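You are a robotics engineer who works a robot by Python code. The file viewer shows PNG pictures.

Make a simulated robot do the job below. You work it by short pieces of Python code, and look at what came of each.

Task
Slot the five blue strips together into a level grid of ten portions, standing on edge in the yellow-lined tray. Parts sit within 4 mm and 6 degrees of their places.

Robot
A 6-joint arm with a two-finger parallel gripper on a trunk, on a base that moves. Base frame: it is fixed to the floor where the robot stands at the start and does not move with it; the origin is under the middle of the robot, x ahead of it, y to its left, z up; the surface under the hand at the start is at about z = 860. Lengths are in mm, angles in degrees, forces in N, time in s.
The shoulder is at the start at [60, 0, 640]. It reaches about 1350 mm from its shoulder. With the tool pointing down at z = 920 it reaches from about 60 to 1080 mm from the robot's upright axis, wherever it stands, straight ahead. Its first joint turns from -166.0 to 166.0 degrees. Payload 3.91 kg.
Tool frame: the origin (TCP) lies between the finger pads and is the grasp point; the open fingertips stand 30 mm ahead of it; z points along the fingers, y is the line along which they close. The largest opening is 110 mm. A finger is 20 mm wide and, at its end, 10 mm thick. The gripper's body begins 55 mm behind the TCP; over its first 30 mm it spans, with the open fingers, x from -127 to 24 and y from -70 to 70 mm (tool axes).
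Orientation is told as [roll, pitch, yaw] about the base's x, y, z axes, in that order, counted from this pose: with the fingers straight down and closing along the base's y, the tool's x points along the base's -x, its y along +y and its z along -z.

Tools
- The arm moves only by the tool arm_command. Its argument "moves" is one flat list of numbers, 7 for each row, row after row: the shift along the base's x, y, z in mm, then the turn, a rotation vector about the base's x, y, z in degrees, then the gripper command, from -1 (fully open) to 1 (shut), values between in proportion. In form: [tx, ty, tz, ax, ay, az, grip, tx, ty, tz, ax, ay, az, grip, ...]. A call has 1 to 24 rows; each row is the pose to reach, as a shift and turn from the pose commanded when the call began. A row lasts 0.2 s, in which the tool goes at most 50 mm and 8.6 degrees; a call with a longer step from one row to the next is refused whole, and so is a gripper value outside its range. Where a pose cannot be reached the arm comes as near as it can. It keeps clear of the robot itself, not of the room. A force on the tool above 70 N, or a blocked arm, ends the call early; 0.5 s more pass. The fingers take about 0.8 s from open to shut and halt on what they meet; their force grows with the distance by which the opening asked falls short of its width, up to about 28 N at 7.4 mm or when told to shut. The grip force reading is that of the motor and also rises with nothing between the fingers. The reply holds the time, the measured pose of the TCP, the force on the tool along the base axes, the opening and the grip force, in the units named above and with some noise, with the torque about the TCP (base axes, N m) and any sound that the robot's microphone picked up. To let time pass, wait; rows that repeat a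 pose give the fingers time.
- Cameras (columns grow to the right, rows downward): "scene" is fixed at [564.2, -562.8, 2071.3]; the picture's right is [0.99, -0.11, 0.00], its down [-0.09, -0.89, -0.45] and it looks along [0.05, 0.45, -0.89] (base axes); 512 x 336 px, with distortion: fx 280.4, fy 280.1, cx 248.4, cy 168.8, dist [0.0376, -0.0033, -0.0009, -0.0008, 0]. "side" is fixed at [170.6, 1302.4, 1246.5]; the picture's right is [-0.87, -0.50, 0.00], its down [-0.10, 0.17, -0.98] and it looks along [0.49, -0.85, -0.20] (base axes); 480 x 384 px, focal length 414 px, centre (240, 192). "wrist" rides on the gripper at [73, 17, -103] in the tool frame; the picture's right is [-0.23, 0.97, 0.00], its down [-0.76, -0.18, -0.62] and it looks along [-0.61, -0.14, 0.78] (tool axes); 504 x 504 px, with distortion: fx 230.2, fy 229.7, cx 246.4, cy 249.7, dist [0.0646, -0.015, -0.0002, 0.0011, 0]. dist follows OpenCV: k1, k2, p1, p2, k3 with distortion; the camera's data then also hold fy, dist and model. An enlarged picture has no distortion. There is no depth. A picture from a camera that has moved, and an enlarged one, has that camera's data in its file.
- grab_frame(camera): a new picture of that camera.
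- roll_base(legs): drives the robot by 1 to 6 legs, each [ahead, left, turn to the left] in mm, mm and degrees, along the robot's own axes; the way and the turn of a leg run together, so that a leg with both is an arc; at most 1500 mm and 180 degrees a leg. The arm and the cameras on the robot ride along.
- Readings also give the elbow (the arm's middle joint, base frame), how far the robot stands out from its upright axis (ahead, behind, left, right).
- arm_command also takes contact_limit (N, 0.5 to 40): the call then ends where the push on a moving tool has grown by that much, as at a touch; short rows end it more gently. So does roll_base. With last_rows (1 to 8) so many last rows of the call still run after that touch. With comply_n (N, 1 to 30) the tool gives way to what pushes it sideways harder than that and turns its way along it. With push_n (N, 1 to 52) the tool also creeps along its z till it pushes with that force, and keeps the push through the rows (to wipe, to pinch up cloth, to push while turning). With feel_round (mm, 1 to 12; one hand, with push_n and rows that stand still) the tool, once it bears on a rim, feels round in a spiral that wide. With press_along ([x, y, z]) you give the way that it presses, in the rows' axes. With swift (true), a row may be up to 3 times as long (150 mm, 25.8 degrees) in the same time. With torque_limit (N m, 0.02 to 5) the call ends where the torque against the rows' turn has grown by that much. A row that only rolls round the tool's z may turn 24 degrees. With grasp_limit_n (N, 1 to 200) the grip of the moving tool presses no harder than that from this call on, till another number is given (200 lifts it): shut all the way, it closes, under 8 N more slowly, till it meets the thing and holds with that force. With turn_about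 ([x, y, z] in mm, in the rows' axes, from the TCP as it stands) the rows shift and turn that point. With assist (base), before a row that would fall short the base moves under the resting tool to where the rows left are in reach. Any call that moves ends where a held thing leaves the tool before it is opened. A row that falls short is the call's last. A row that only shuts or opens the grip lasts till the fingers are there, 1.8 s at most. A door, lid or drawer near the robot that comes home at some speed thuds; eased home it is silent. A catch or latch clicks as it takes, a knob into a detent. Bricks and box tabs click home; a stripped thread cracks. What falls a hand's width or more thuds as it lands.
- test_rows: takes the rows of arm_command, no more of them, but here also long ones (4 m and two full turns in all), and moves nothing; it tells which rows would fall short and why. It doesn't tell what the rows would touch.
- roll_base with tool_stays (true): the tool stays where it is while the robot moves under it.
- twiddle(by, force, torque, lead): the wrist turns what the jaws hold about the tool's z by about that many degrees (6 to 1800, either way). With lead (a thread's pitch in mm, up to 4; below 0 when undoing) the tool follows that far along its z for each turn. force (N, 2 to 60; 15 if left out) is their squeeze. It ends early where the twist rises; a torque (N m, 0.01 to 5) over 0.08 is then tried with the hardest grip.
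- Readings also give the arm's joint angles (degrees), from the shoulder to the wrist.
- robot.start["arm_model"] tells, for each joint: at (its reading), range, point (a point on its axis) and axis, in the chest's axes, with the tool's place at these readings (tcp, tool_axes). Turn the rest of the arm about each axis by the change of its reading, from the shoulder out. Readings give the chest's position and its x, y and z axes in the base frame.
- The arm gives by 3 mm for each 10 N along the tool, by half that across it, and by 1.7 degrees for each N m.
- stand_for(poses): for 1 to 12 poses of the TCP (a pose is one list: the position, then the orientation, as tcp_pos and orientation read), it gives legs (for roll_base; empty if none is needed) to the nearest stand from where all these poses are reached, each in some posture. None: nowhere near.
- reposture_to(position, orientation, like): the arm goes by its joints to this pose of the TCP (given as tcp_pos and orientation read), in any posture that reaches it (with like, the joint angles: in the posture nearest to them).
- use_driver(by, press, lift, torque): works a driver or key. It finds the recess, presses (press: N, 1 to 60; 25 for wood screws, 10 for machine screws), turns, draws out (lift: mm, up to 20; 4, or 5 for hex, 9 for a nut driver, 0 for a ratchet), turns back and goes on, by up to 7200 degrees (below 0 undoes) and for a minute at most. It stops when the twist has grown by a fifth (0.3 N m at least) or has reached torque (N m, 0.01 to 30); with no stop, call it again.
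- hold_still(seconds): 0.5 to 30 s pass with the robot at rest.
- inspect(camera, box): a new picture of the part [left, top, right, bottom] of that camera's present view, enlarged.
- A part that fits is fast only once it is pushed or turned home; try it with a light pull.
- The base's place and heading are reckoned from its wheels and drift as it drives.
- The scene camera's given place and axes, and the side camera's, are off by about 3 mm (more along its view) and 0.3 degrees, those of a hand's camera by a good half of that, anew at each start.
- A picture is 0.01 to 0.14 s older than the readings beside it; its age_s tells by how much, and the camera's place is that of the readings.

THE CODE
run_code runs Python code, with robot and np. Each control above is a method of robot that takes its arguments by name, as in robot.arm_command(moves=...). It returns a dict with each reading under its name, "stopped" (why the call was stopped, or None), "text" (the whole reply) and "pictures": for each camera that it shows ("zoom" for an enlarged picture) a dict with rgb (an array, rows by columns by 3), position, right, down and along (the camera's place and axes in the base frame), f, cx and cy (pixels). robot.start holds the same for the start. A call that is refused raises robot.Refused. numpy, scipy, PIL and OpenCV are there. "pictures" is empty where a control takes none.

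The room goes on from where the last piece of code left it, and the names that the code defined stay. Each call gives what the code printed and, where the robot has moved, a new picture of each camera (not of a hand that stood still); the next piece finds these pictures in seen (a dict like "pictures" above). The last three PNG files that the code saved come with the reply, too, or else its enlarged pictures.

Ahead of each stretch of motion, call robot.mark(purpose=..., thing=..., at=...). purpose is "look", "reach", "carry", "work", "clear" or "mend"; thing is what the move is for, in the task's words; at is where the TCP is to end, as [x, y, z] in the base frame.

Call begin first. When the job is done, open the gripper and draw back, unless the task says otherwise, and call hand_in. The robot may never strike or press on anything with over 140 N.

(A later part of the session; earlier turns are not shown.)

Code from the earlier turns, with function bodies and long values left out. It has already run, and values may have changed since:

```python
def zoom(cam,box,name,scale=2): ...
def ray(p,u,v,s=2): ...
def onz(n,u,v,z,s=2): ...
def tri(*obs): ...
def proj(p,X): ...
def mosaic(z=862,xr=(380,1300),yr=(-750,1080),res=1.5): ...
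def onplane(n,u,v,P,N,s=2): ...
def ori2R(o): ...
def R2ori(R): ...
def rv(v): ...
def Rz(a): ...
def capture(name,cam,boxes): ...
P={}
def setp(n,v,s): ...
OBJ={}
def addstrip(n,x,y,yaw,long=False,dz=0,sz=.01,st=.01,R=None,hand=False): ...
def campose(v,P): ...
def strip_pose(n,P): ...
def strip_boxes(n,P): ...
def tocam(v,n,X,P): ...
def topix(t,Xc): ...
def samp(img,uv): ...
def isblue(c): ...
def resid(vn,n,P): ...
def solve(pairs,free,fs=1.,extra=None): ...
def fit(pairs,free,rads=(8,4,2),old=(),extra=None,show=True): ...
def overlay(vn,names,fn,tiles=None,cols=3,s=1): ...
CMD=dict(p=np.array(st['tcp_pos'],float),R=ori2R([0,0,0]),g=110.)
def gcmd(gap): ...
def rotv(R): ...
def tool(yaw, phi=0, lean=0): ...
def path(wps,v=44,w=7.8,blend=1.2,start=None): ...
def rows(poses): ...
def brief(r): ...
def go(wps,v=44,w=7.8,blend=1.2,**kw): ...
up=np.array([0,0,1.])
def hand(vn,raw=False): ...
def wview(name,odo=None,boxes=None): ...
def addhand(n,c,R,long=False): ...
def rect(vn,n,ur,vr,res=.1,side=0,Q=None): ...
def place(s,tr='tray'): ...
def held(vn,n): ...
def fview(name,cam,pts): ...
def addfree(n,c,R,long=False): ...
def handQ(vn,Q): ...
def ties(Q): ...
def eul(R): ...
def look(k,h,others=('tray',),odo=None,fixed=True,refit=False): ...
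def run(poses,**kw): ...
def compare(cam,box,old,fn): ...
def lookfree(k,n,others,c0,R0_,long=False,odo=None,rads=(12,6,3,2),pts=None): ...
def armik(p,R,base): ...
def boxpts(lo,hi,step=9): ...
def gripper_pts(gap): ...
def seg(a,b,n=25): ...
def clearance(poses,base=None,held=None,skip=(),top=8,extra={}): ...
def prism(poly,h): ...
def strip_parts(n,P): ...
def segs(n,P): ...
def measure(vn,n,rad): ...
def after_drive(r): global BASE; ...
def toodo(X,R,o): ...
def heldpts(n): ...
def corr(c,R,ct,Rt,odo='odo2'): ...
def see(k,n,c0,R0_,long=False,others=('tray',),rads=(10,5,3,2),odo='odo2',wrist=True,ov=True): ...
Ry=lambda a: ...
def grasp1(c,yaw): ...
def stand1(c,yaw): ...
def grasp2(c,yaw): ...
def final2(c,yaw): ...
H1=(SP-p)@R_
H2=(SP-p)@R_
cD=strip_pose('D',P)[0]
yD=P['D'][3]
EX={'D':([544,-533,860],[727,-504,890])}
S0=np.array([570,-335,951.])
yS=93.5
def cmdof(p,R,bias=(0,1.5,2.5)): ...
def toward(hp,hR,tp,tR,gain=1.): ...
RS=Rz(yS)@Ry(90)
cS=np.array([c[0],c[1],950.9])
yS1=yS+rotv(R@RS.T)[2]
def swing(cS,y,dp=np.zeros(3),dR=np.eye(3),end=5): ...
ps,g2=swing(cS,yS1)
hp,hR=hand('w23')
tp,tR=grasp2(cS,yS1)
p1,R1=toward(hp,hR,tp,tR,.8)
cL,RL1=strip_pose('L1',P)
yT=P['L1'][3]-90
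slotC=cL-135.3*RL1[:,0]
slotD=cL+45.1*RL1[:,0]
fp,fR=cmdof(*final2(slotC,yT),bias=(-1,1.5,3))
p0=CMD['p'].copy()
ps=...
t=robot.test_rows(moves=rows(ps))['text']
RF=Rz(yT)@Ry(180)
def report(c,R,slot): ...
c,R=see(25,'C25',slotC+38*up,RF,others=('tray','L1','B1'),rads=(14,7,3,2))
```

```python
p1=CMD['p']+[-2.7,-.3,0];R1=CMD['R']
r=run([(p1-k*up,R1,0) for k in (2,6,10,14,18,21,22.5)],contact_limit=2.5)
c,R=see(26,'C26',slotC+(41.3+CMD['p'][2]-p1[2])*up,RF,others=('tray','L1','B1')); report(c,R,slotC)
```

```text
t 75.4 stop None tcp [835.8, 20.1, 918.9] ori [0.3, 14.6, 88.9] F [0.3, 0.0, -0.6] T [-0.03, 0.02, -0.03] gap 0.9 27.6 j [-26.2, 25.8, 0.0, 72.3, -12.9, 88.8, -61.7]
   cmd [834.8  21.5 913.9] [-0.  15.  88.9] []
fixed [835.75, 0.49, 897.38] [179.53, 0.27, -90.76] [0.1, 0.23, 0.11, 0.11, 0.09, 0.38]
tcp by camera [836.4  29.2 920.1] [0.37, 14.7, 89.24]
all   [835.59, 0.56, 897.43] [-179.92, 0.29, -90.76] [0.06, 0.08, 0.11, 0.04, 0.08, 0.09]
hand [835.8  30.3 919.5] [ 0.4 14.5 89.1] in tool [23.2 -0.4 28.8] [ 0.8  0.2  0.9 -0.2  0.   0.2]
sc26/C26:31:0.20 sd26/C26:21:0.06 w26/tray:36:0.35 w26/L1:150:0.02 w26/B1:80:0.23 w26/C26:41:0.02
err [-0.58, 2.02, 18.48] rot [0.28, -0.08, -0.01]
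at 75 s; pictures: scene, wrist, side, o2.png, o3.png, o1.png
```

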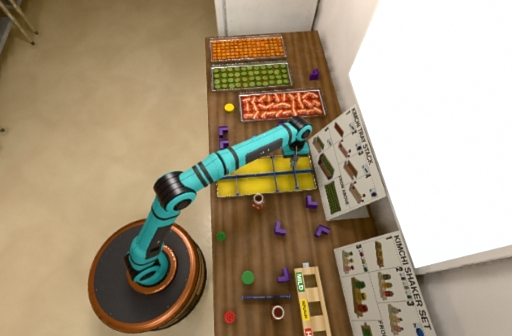

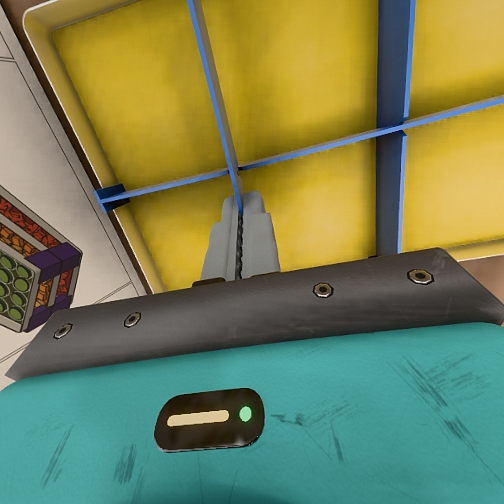

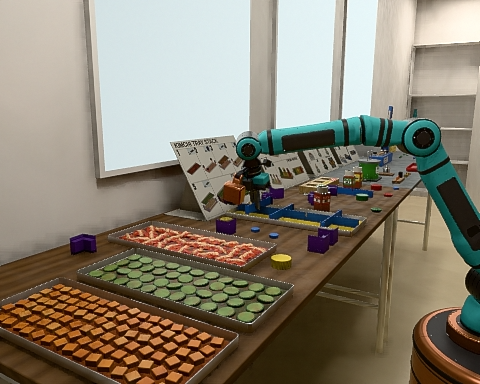

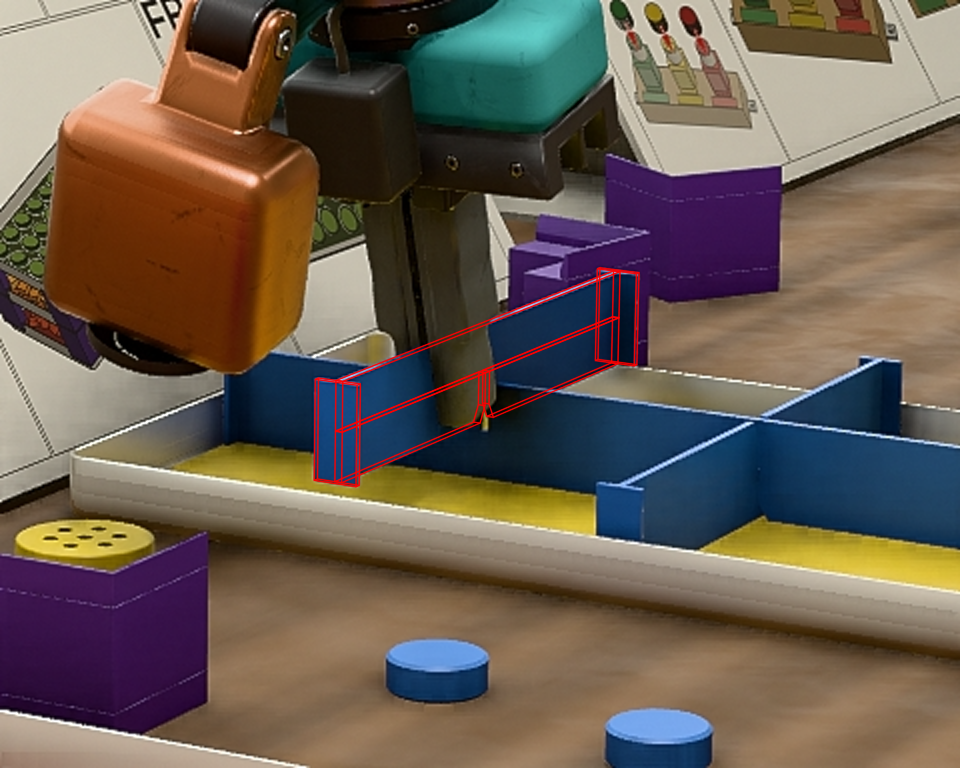

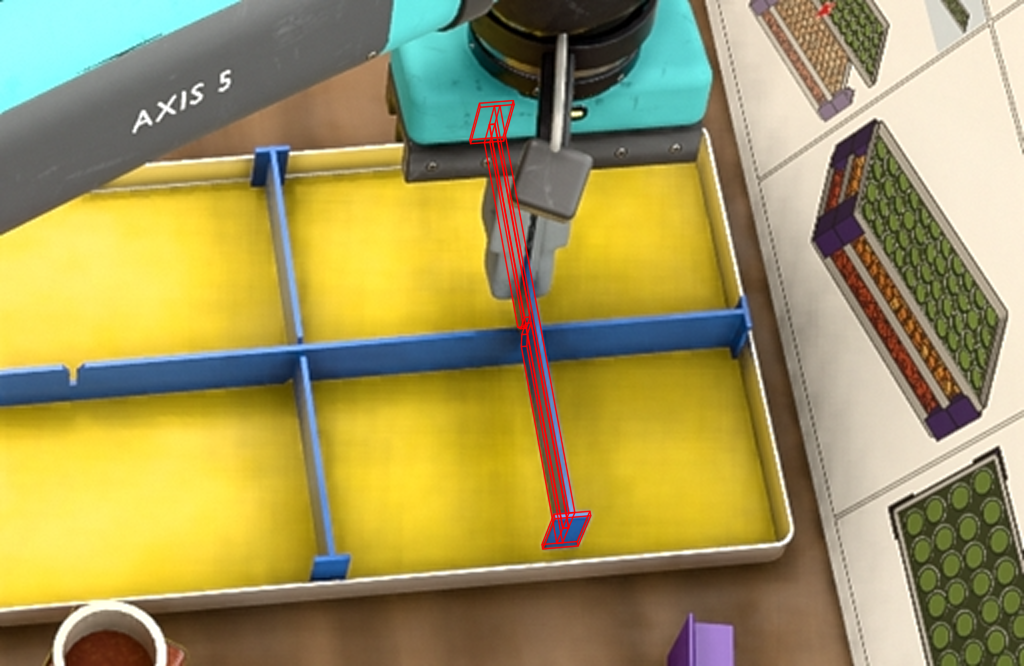

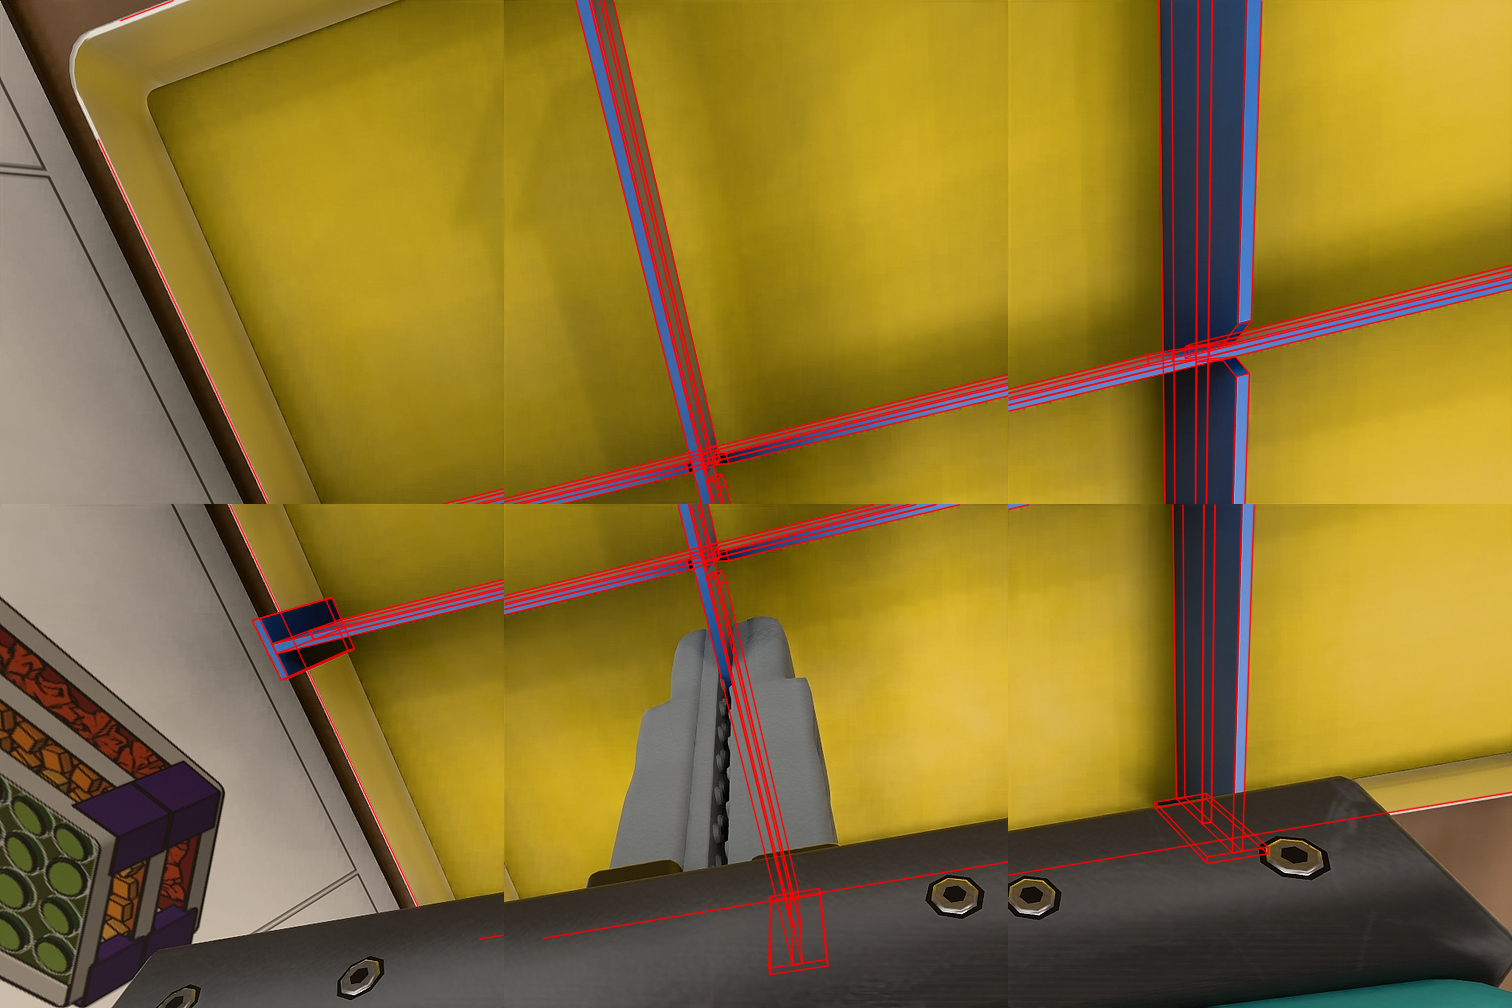

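```python
p0=CMD['p'].copy();R1=CMD['R'];d=np.array([.5,-1.5,-.9])
r=run([(p0+f*d,R1,0) for f in (.4,.75,1)])
c,R=see(27,'C27',c+d,RF,others=('tray','L1','B1'),ov=False); report(c,R,slotC)
overlay('sd27',['C27'],'o2.png',cols=1,s=1)
```

```text
t 76.0 stop None tcp [836.6, 20.0, 917.6] ori [0.3, 14.6, 88.9] F [-0.2, 0.4, -0.4] T [0.0, 0.0, 0.02] gap 0.9 28.1 j [-26.1, 25.8, 0.0, 72.3, -12.9, 88.7, -61.8]
   cmd [835.3  20.  913. ] [-0.  15.  88.9] []
fixed [836.46, -0.68, 896.4] [179.65, 0.32, -90.77] [0.11, 0.23, 0.11, 0.11, 0.09, 0.39]
tcp by camera [837.4  28.2 919. ] [0.3, 14.54, 89.11]
all   [836.19, -0.55, 896.48] [-179.86, 0.34, -90.74] [0.06, 0.08, 0.11, 0.04, 0.08, 0.09]
hand [836.4  29.2 918.5] [ 0.3 14.5 89.1] in tool [23.3 -0.4 28.7] [ 1.2  0.4  0.7 -0.   0.   0. ]
sc27/C27:29:0.27 sd27/C27:20:0.02 w27/tray:36:0.37 w27/L1:149:0.02 w27/B1:75:0.23 w27/C27:43:0.05
err [0.04, 0.91, 17.54] rot [0.34, -0.14, 0.01]
at 76 s; pictures: scene, wrist, side, o2.png
```

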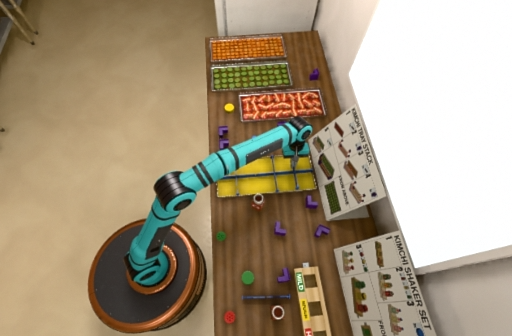

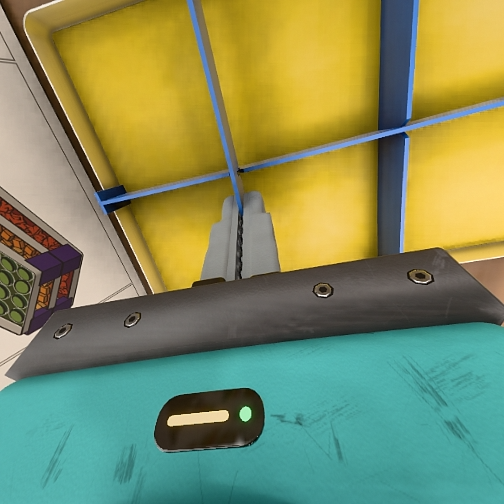

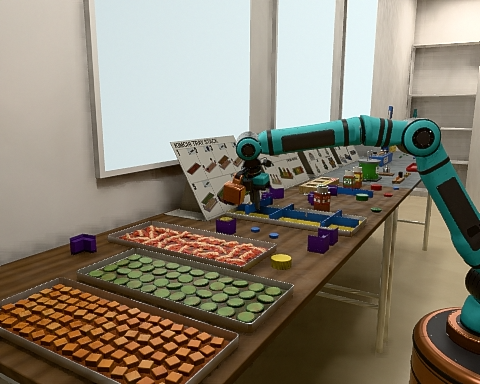

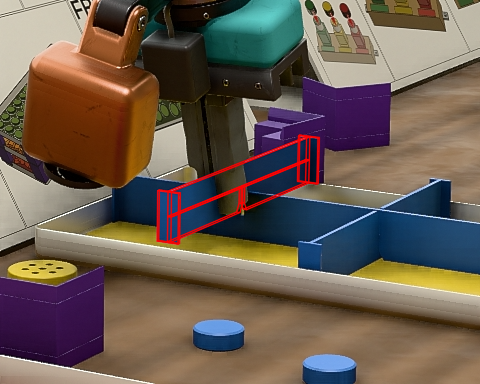

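```python
p0=CMD['p'].copy();R1=CMD['R']
robot.mark(purpose='work',thing='third short blue strip',at=(p0-17.5*up).tolist())
r=run([(p0+[0,-dy,-k],R1,0) for dy,k in ((.3,1.5),(.5,4),(.7,7),(.7,11),(.7,14.5),(.7,16.7),(.7,17.9),(.7,18.9),(.7,19.9))],contact_limit=4)
c,R=see(28,'C28',c+CMD['p']-p0,RF,others=('tray','L1','B1')); report(c,R,slotC)
```

```text
t 78.5 stop stopped in row 9: the force on the tool changed by as much as was asked; the commanded pose now lies on the row's line, as far along as the tool got tcp [836.3, 17.8, 901.2] ori [0.3, 14.8, 88.9] F [0.1, 0.5, 0.3] T [-0.1, -0.03, 0.04] gap 0.9 28.2 j [-26.1, 25.9, 0.0, 74.1, -13.0, 87.0, -61.4]
   cmd [835.3  19.3 896.7] [-0.  15.  88.9] []
fixed [839.01, -8.0, 878.32] [-167.3, -6.0, -92.21] [0.12, 0.58, 0.34, 0.12, 0.58, 0.33]
tcp by camera [837.5  24.8 902.8] [0.16, 14.72, 89.22]
all   [838.53, -6.61, 878.55] [-169.47, -4.82, -91.44] [0.12, 0.39, 0.38, 0.06, 0.45, 0.43]
hand [836.9  24.9 903.3] [ 0.5 14.7 89.2] in tool [24.1 -2.4 31.9] [-0.   0.4 -0.5  0.1  0.3  0.3]
sc28/C28:62:0.44 sd28/C28:9:0.79 w28/tray:2:2.21 w28/L1:71:0.02 w28/B1:62:0.15 w28/C28:33:0.17
err [2.46, -5.11, -0.4] rot [-5.01, -10.43, -0.24]
at 79 s; pictures: scene, wrist, side, o2.png, o3.png, o1.png
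```

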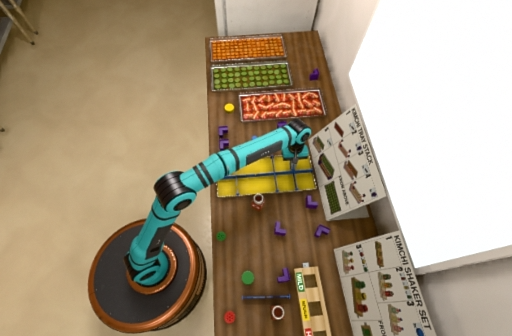

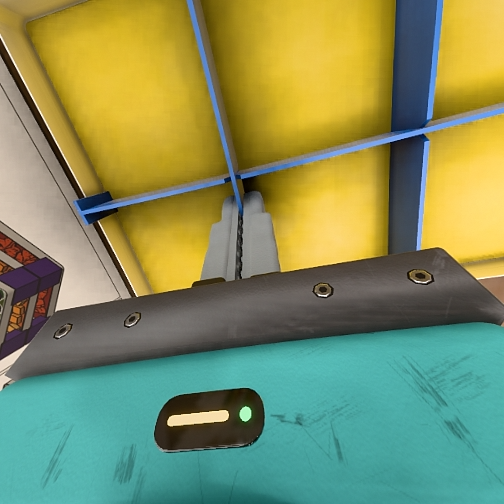

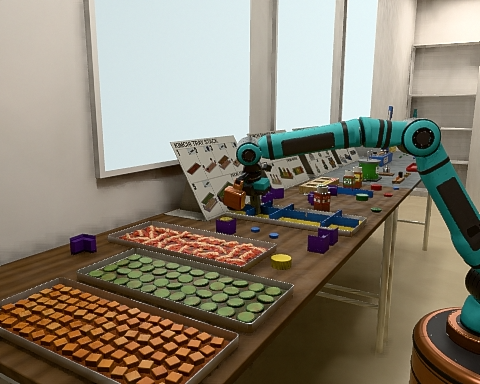

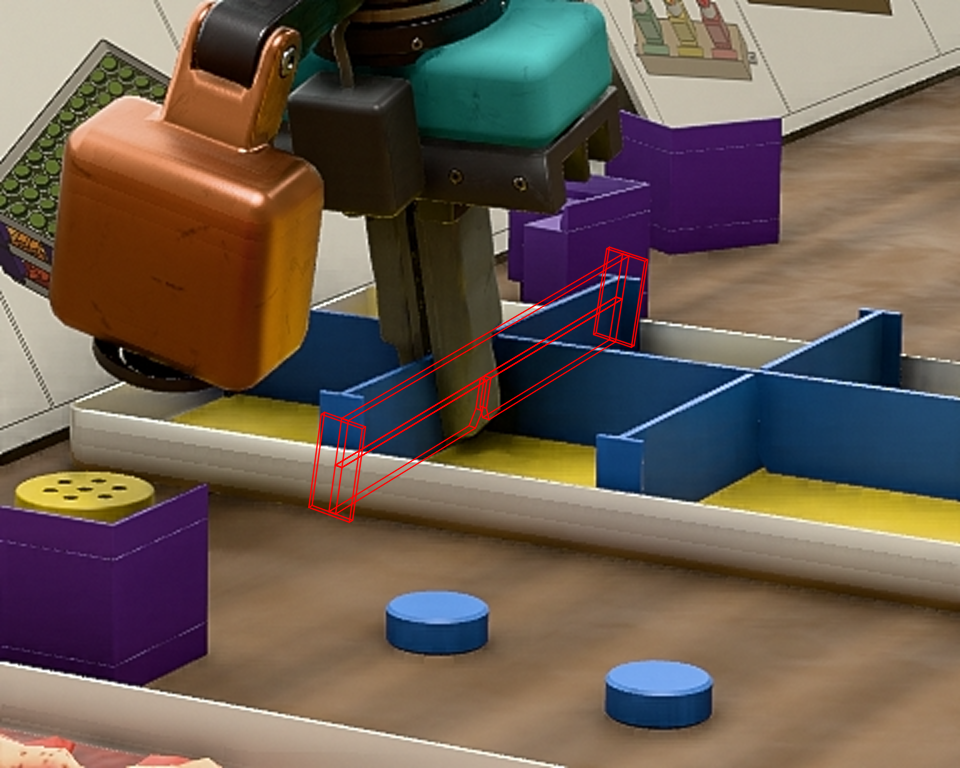

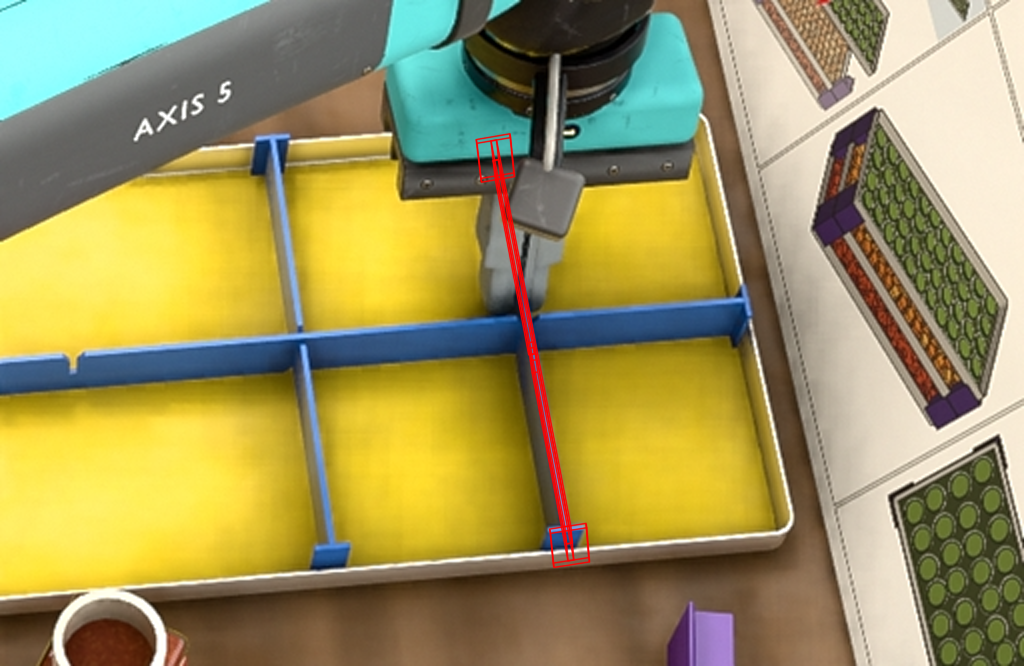

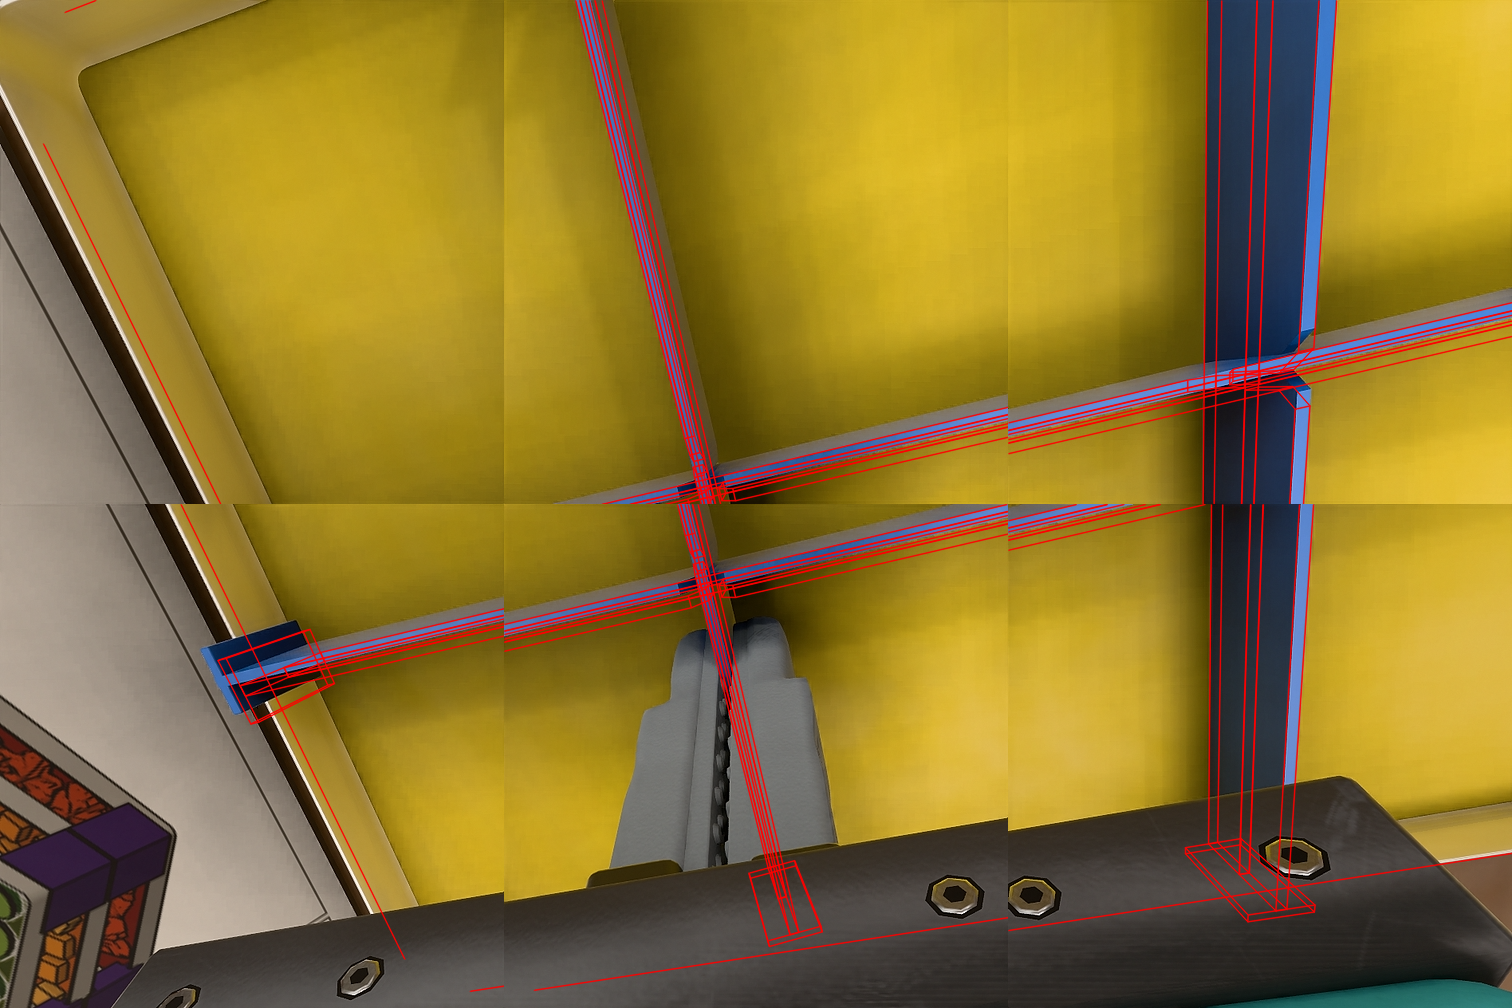

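```python
def addfree(n,c,R,long=False,sr=.6):
    setp(n,[c[0],c[1],c[2]-P['tz'][0]-P['shape'][2]/2,0,0,0],[4,4,4,1,sr,sr]); OBJ[n]=dict(long=long,R=R,hand=False)
addfree('C28',slotC,RF);OBJ['C28']['slots']=True
fit([('sc28','C28'),('sd28','C28')],['C28'],rads=(4,3,2)); c,R=strip_pose('C28',P); report(c,R,slotC)
overlay('sd28',['C28'],'o2.png',cols=1,s=2)
gp,gR=cmdof(*grasp1(cD,yD),bias=(0,1.5,2.5))
p0=CMD['p'].copy();Rn=CMD['R']
psD=path([(p0+62*up,Rn,24),([700,-230,1025],tool(45,5),26),(gp+95*up,gR,26),(gp+36*up,gR,26)],v=44,blend=.8,start=dict(CMD,g=16)); clearance(psD,skip=(('fing','grid'),('fing','ytray')))
print(robot.test_rows(moves=rows(psD))['text'],len(psD))
```

```text
sc28/C28:25:0.01 sd28/C28:10:0.26
C28 [835.49, -1.91, 4.36, 0.13, 0.25, 0.3] +- [0.12, 0.51, 0.22, 0.17, 0.37, 0.34]
err [-0.64, -0.45, 0.38] rot [0.25, 0.3, 0.13]
joints [-26.3 -13.2  70.1 -13.3  45.6 -61.7] [ 27.2  26.2 119.9  15.5  91.4 -28.8] max step [5.  3.8 4.3 2.5 4.4 4. ]
   [('fing', 'tabA', 25, 0), ('fing', 'hot', 29, 6), ('fing', 'gcap', 31, 17), ('fing', 'mild', 49, 15), ('orange', 'grid', 51, 0), ('orange', 'mild', 61, 17), ('orange', 'ylid', 62, 0), ('orange', 'ytray', 64, 0)]
every row is in reach 18
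at 79 s; pictures: scene, wrist, side, o2.png
```

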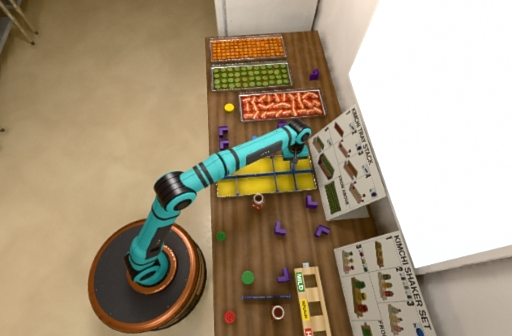

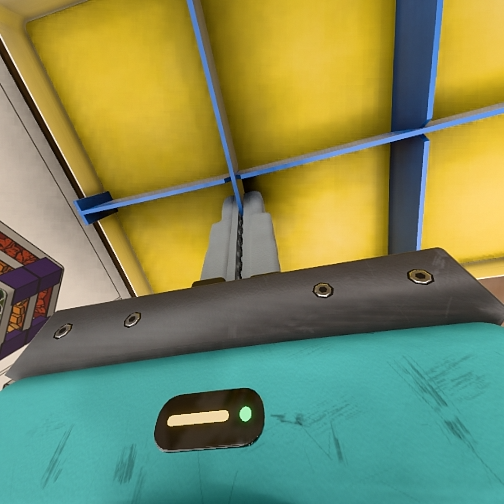

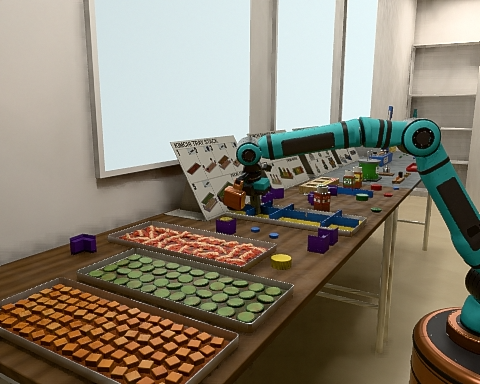

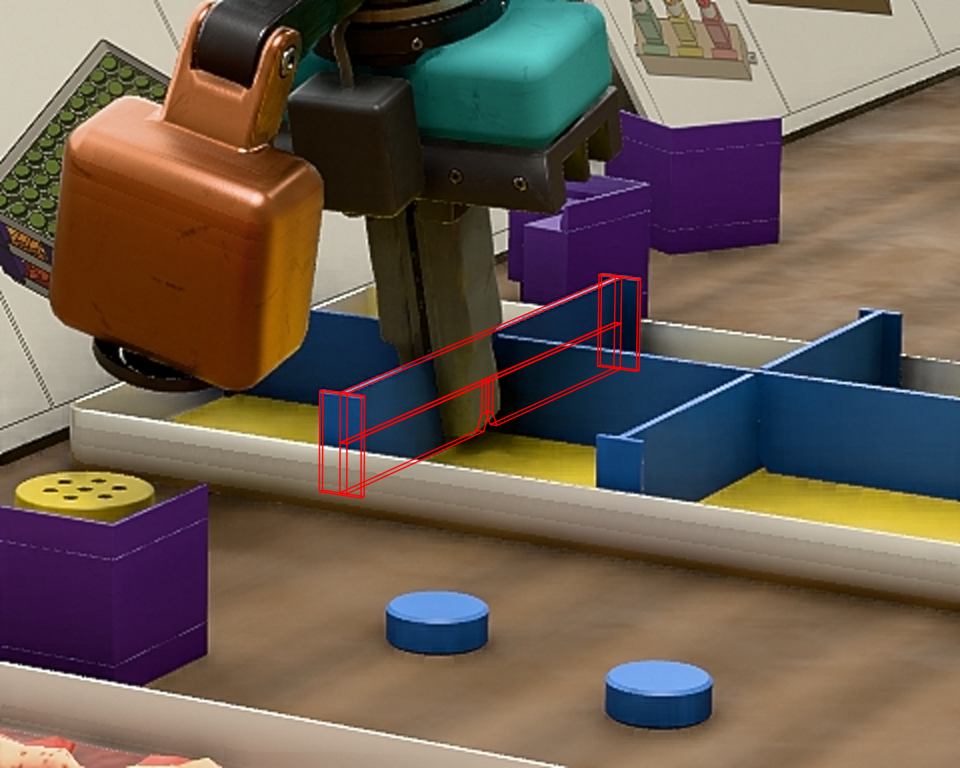

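```python
robot.mark(purpose='clear',thing='third short blue strip',at=p0.tolist())
run([(p0,Rn,16)])
robot.mark(purpose='reach',thing='fourth short blue strip',at=gp.tolist())
r=run(psD)
addstrip('Ds',P['D'][0],P['D'][1],yD);OBJ['Ds']['slots']=True
wview('w29','odo2'); fit([('w29','Ds')],['n_w29'],rads=(18,8,4,2))
hp,hR=hand('w29'); print(hp,R2ori(hR),grasp1(cD,yD)[0]-hp,rotv(grasp1(cD,yD)[1]@hR.T))
overlay('w29',['Ds'],'o1.png')
fview('sc29','scene',[[600,0,880],[800,0,880]]);fview('sd29','side',[[580,0,880],[820,0,880]])
addfree('C1',slotC,RF);OBJ['C1']['slots']=True
fit([(v,n) for v in('sc29','sd29') for n in('A1','B1','L1','C1')],['A1','B1','L1','C1'],rads=(3,2))
```

```text
t 79.1 stop None tcp [835.3, 19.4, 899.9] ori [0.5, 15.0, 88.9] F [0.6, -0.2, 0.3] T [0.03, -0.02, 0.01] gap 16.3 0.1 j [-26.1, 25.9, 0.0, 74.2, -13.1, 87.0, -61.4]
   cmd [835.3  19.3 896.7] [-0.  15.  88.9] ['mean force: [0.15, -0.13, 0.31]']
t 83.9 stop None tcp [577.8, -518.4, 933.0] ori [0.3, -30.4, -5.2] F [0.7, 0.7, -0.3] T [-0.01, 0.07, -0.01] gap 25.9 0.0 j [27.3, -12.7, 0.0, 119.9, 16.0, 45.4, -30.8]
   cmd [ 575.2 -518.4  930. ] [  0.  -30.   -5.1] []
tcp by camera [ 581.7 -512.8  933.3] [0.39, -30.47, -4.93]
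w29/Ds:154:0.24
n_w29 [1.65, -1.13, -3.08, 0.01, -0.19, 0.07] +- [0.12, 0.16, 0.13, 0.04, 0.03, 0.05]
[ 578.9 -510.7  933.5] [  0.4 -30.4  -5.1] [ -0.4  -2.6 -37. ] [-0.3  0.5  0.2]
sc29/A1:26:0.23 sc29/B1:87:0.25 sc29/L1:118:0.02 sc29/C1:51:0.03 sd29/A1:30:0.01 sd29/B1:39:0.00 sd29/L1:108:0.03 sd29/C1:17:0.21
A1 [565.85, 2.45, 3.99, 89.11, -0.0, -0.0] +- [0.08, 0.2, 0.11, 0.05, 0.01, 0.01]
B1 [745.99, -0.01, 4.05, 89.18, 0.0, -0.0] +- [0.05, 0.13, 0.09, 0.04, 0.01, 0.01]
L1 [700.82, 0.19, 3.97, 179.22, 0.0, 0.0] +- [0.09, 0.05, 0.04, 0.02, 0.01, 0.01]
C1 [835.43, -1.86, 4.09, 0.14, 0.15, 0.14] +- [0.08, 0.18, 0.16, 0.07, 0.22, 0.27]
at 84 s; pictures: scene, wrist, side, o1.png
```

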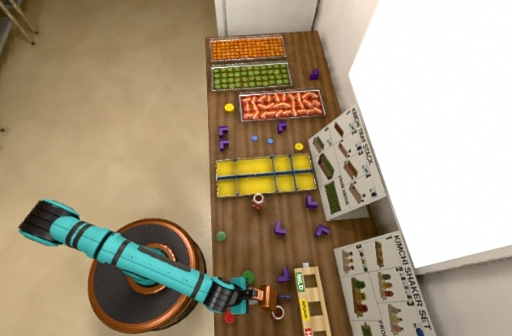

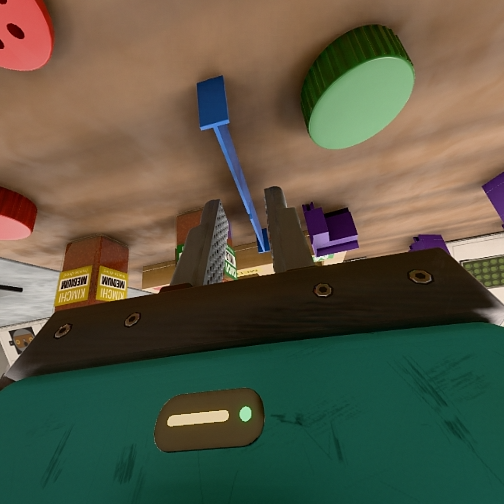

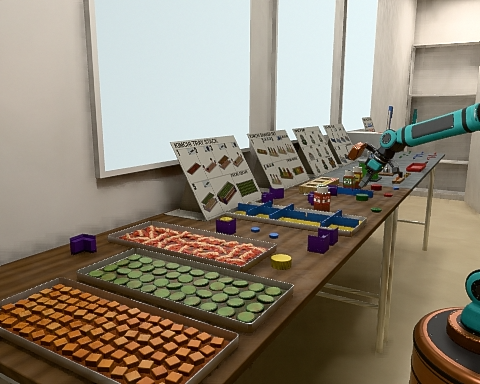

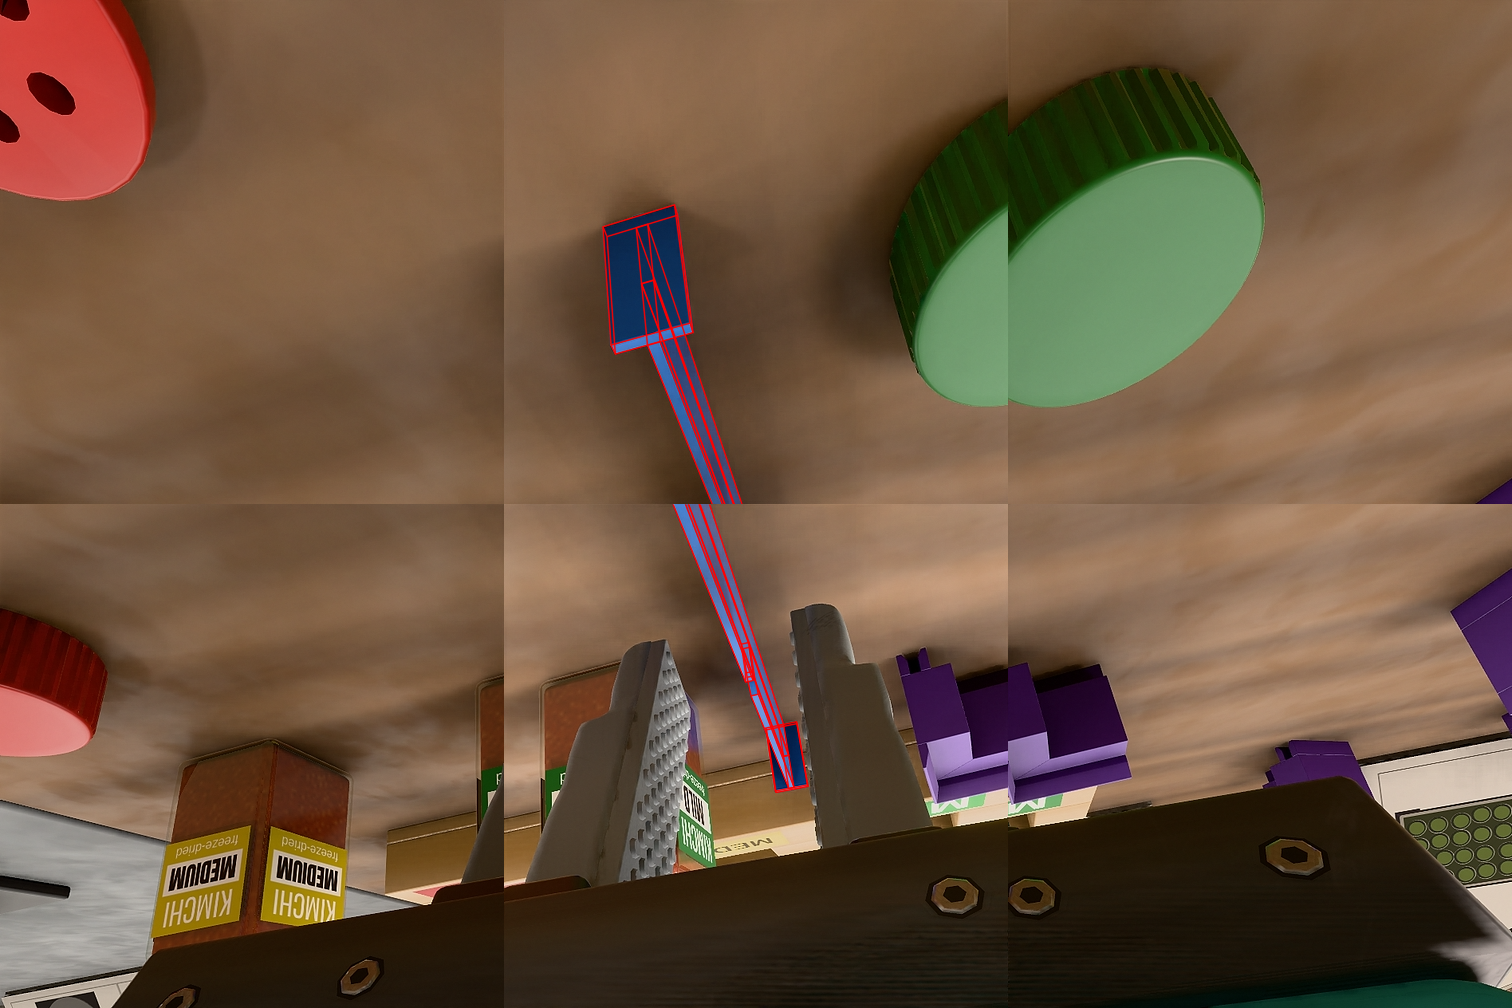

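```python
p1,R1=toward(hp,hR,*grasp1(cD,yD),gain=.7); p1[1]+=.6
ps=path([(p1,R1,18)],v=20); ps.append((p1,R1,0))
r=run(ps)
c,R=see(30,'D30',cD,Rz(yD),others=(),ov=False)
sp,sR=cmdof(*stand1(S0,yS))
p0=CMD['p'].copy(); dv=rotv(sR@CMD['R'].T)
ps=path([(p0+66*up,CMD['R'],0),([555,-430,1065],rv(.42*dv)@CMD['R'],0),(sp+58*up+[-4,-8,0],rv(.94*dv)@CMD['R'],0),(sp+9*up,sR,0)],v=40,blend=1.0)
clearance(ps,held=H1); t=robot.test_rows(moves=rows(ps))['text'];print(t,len(ps))
overlay('w30',['D30'],'o1.png',tiles=[1,4],cols=2)
```

```text
t 85.5 stop None tcp [576.3, -520.2, 896.4] ori [-0.3, -29.8, -4.9] F [0.5, -0.1, 0.0] T [-0.01, -0.02, 0.02] gap 1.4 28.0 j [27.3, -11.6, 0.0, 122.8, 16.3, 41.9, -32.0]
   cmd [ 574.8 -520.4  892.9] [ -0.3 -29.7  -4.8] []
fixed [635.34, -517.81, 875.03] [0.62, 0.04, -4.75] [0.16, 0.23, 0.1, 0.2, 0.39, 0.12]
tcp by camera [ 579.9 -515.2  896.8] [-0.11, -29.73, -4.66]
all   [635.37, -517.9, 875.03] [0.55, -0.01, -4.67] [0.16, 0.22, 0.1, 0.2, 0.36, 0.11]
hand [ 578.7 -515.2  896.7] [ -0.1 -29.7  -4.7] in tool [-38.5   2.   46.9] [-0.3 -0.5 -1.   0.  -0.   0. ]
sc30/D30:15:0.13 sd30/D30:30:0.20 w30/D30:15:0.23
joints [-18.5 -13.3 104.4 -57.   43.7 -67.8] [ 27.3  -6.9 121.4  15.8  95.9 -29.3] max step [3.1 0.8 3.5 5.6 4.5 3.9]
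   [('held', 'mild', 6, 0), ('held', 'tabA', 6, 19), ('orange', 'hot', 12, 18), ('fing', 'tabA', 19, 0), ('held', 'p4', 21, 4), ('held', 'rlid', 36, 0), ('held', 'rack', 37, 0), ('fing', 'gcap', 40, 0)]
every row is in reach 20
at 86 s; pictures: scene, wrist, side, o1.png
```

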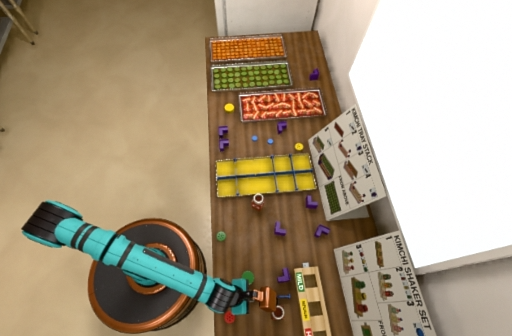

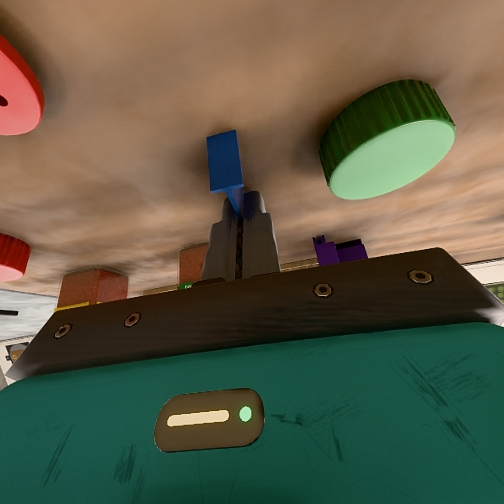

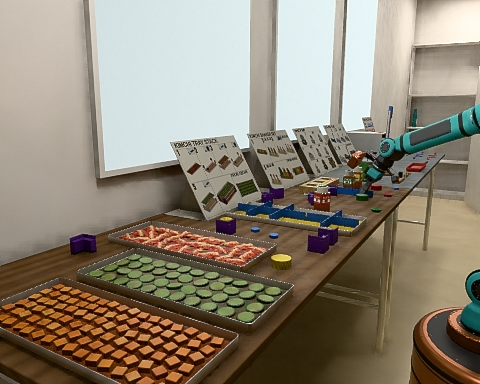

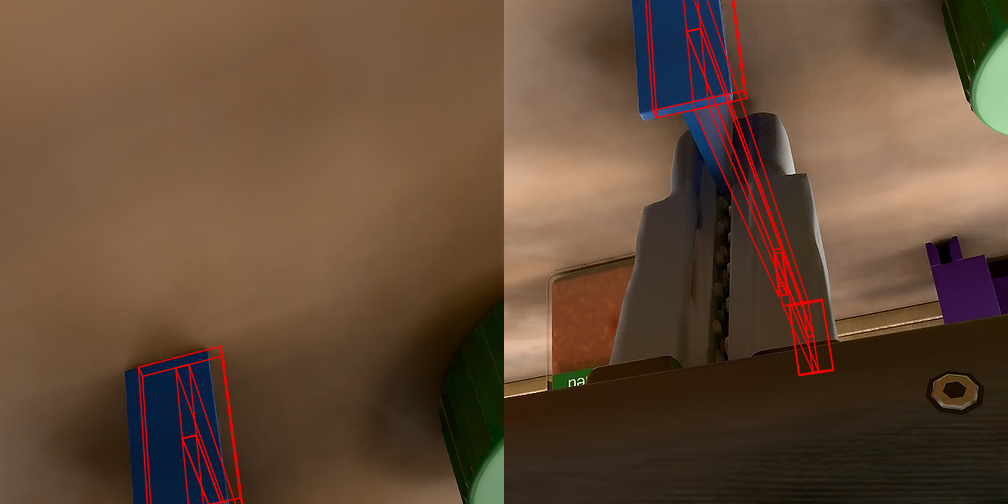

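```python
robot.mark(purpose='carry',thing='fourth short blue strip',at=sp.tolist())
r=run(ps)
c,R=see(31,'D31',S0+[0,3,11],RS,others=(),rads=(14,7,3,2),wrist=False)
print('tilt',np.round(rotv(R@RS.T),2).tolist(),'bottom',c+90.8*R[:,0])
```

```text
t 90.7 stop None tcp [566.2, -320.1, 1018.8] ori [0.0, 59.8, 93.2] F [-0.5, 0.4, 0.0] T [-0.02, 0.01, 0.01] gap 1.3 27.5 j [-18.2, -7.2, 0.0, 113.7, -56.8, 94.1, -68.1]
   cmd [ 566.6 -318.6 1014.5] [ 0.  60.  93.2] []
fixed [569.78, -332.9, 961.18] [-4.3, 89.61, 89.05] [0.05, 0.14, 0.18, 0.27, 0.09, 0.04]
sc31/D31:58:0.25 sd31/D31:31:0.17
tilt [0.39, -0.01, -0.15] bottom [ 569.8 -332.3  870.4]
at 91 s; pictures: scene, wrist, side, o2.png, o3.png
```

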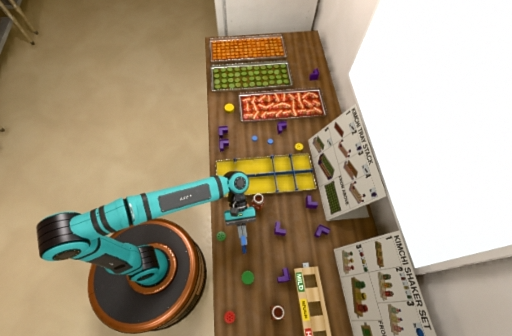

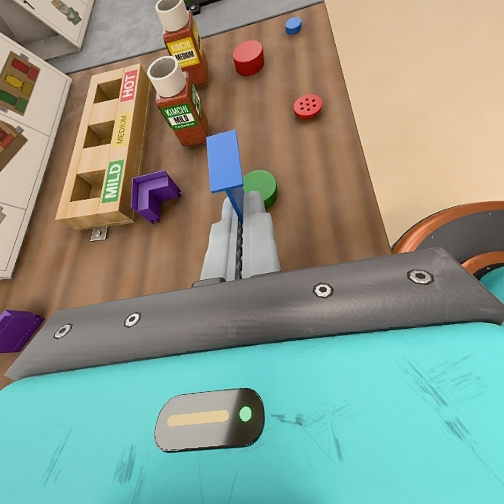

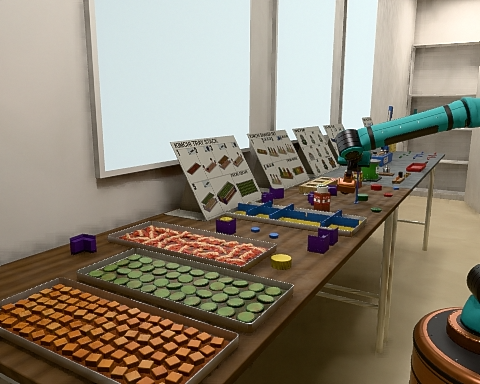

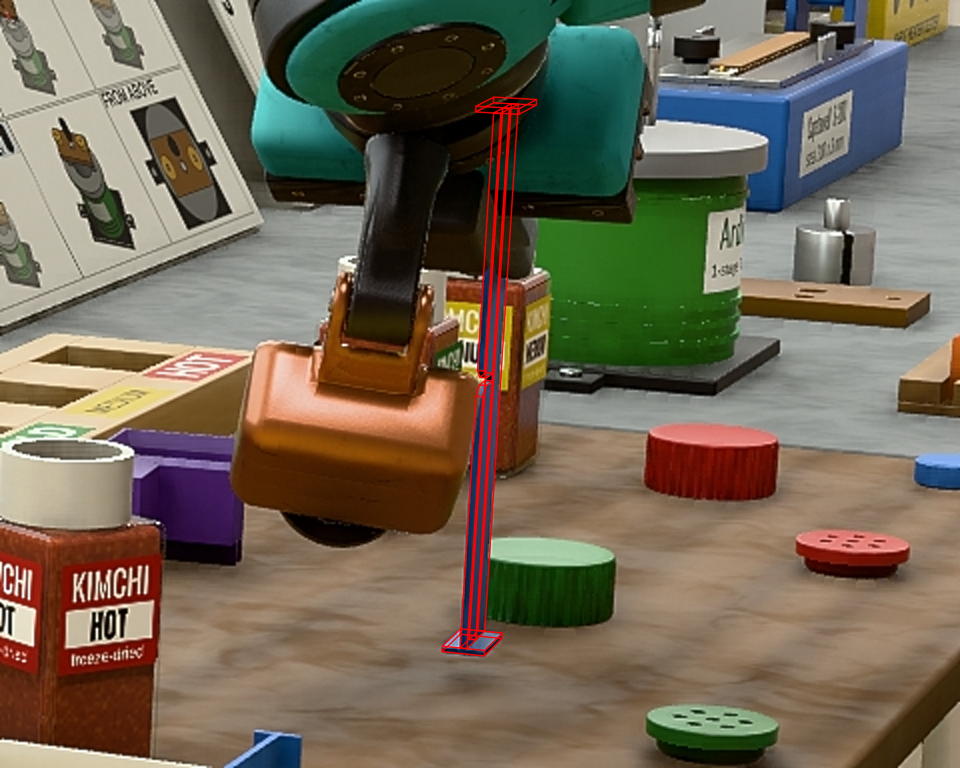

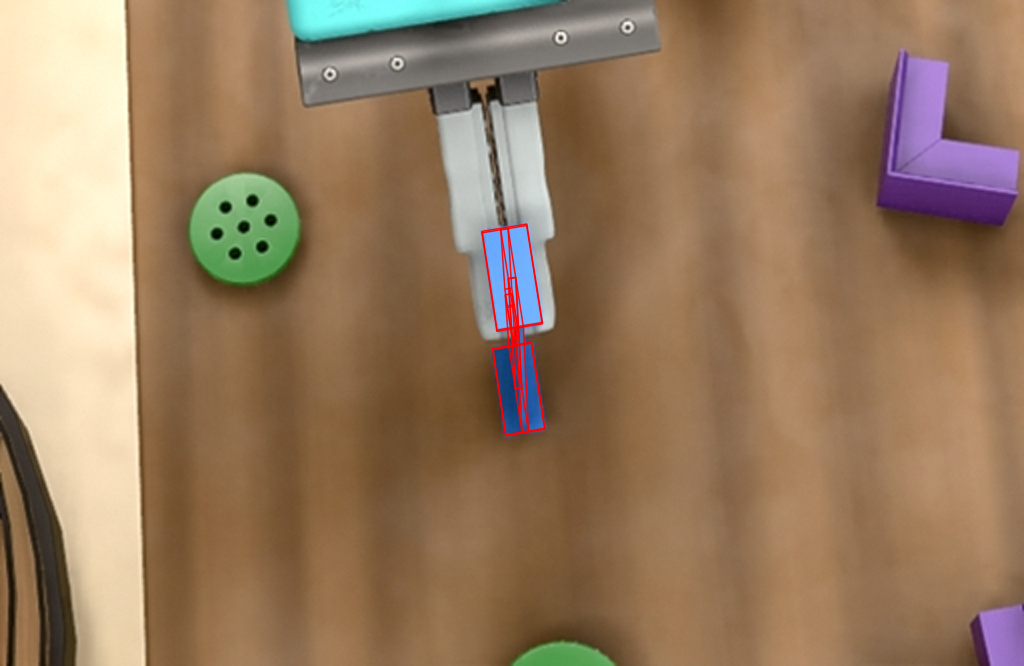

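```python
p1=CMD['p'].copy();R1=CMD['R']
r=run([(p1-k*up,R1,0) for k in (4,7.5,9.3,10.2,10.9,11.6,12.3,13)],contact_limit=2)
c,R=see(32,'D32',np.array([c[0],c[1],951]),RS,wrist=False,ov=False)
tl=rotv(R@RS.T); bt=c+90.8*R[:,0]; print('tilt',np.round(tl,2).tolist(),'bottom',bt)
assert abs(bt[2]-860.1)<.7 and np.abs(tl[:2]).max()<1
robot.mark(purpose='clear',thing='fourth short blue strip',at=CMD['p'].tolist())
r=run([(CMD['p'].copy(),CMD['R'],36)])
c,R=see(33,'D33',c,RS,wrist=False)
print('tilt',np.round(rotv(R@RS.T),2).tolist(),'bottom',c+90.8*R[:,0])
```

```text
t 92.3 stop stopped in row 6: the force on the tool changed by as much as was asked; the commanded pose now lies on the row's line, as far along as the tool got tcp [567.8, -320.0, 1007.5] ori [0.0, 59.8, 93.2] F [0.4, -0.6, 0.0] T [-0.03, 0.0, 0.01] gap 1.3 28.4 j [-18.2, -7.0, 0.0, 114.6, -56.7, 93.5, -67.1]
   cmd [ 566.6 -318.6 1003.2] [ 0.  60.  93.2] []
fixed [569.63, -332.91, 951.02] [-7.18, 89.64, 86.19] [0.05, 0.14, 0.2, 0.26, 0.09, 0.04]
sc32/D32:59:0.23 sd32/D32:27:0.19
tilt [0.36, -0.02, -0.12] bottom [ 569.7 -332.3  860.2]
t 93.0 stop None tcp [567.8, -319.5, 1007.4] ori [0.1, 59.8, 93.2] F [0.0, -0.2, 0.3] T [0.01, 0.0, -0.02] gap 36.4 0.1 j [-18.3, -6.9, 0.0, 114.6, -56.7, 93.5, -67.2]
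   cmd [ 566.6 -318.6 1003.2] [ 0.  60.  93.2] ['mean force: [0.18, 0.17, 0.33]']
fixed [569.64, -331.64, 951.06] [177.1, 89.58, -89.4] [0.05, 0.12, 0.2, 0.25, 0.08, 0.04]
sc33/D33:83:0.26 sd33/D33:26:0.21
tilt [-0.42, -0.0, 0.0] bottom [ 569.6 -332.3  860.3]
at 94 s; pictures: scene, wrist, side, o2.png, o3.png
```

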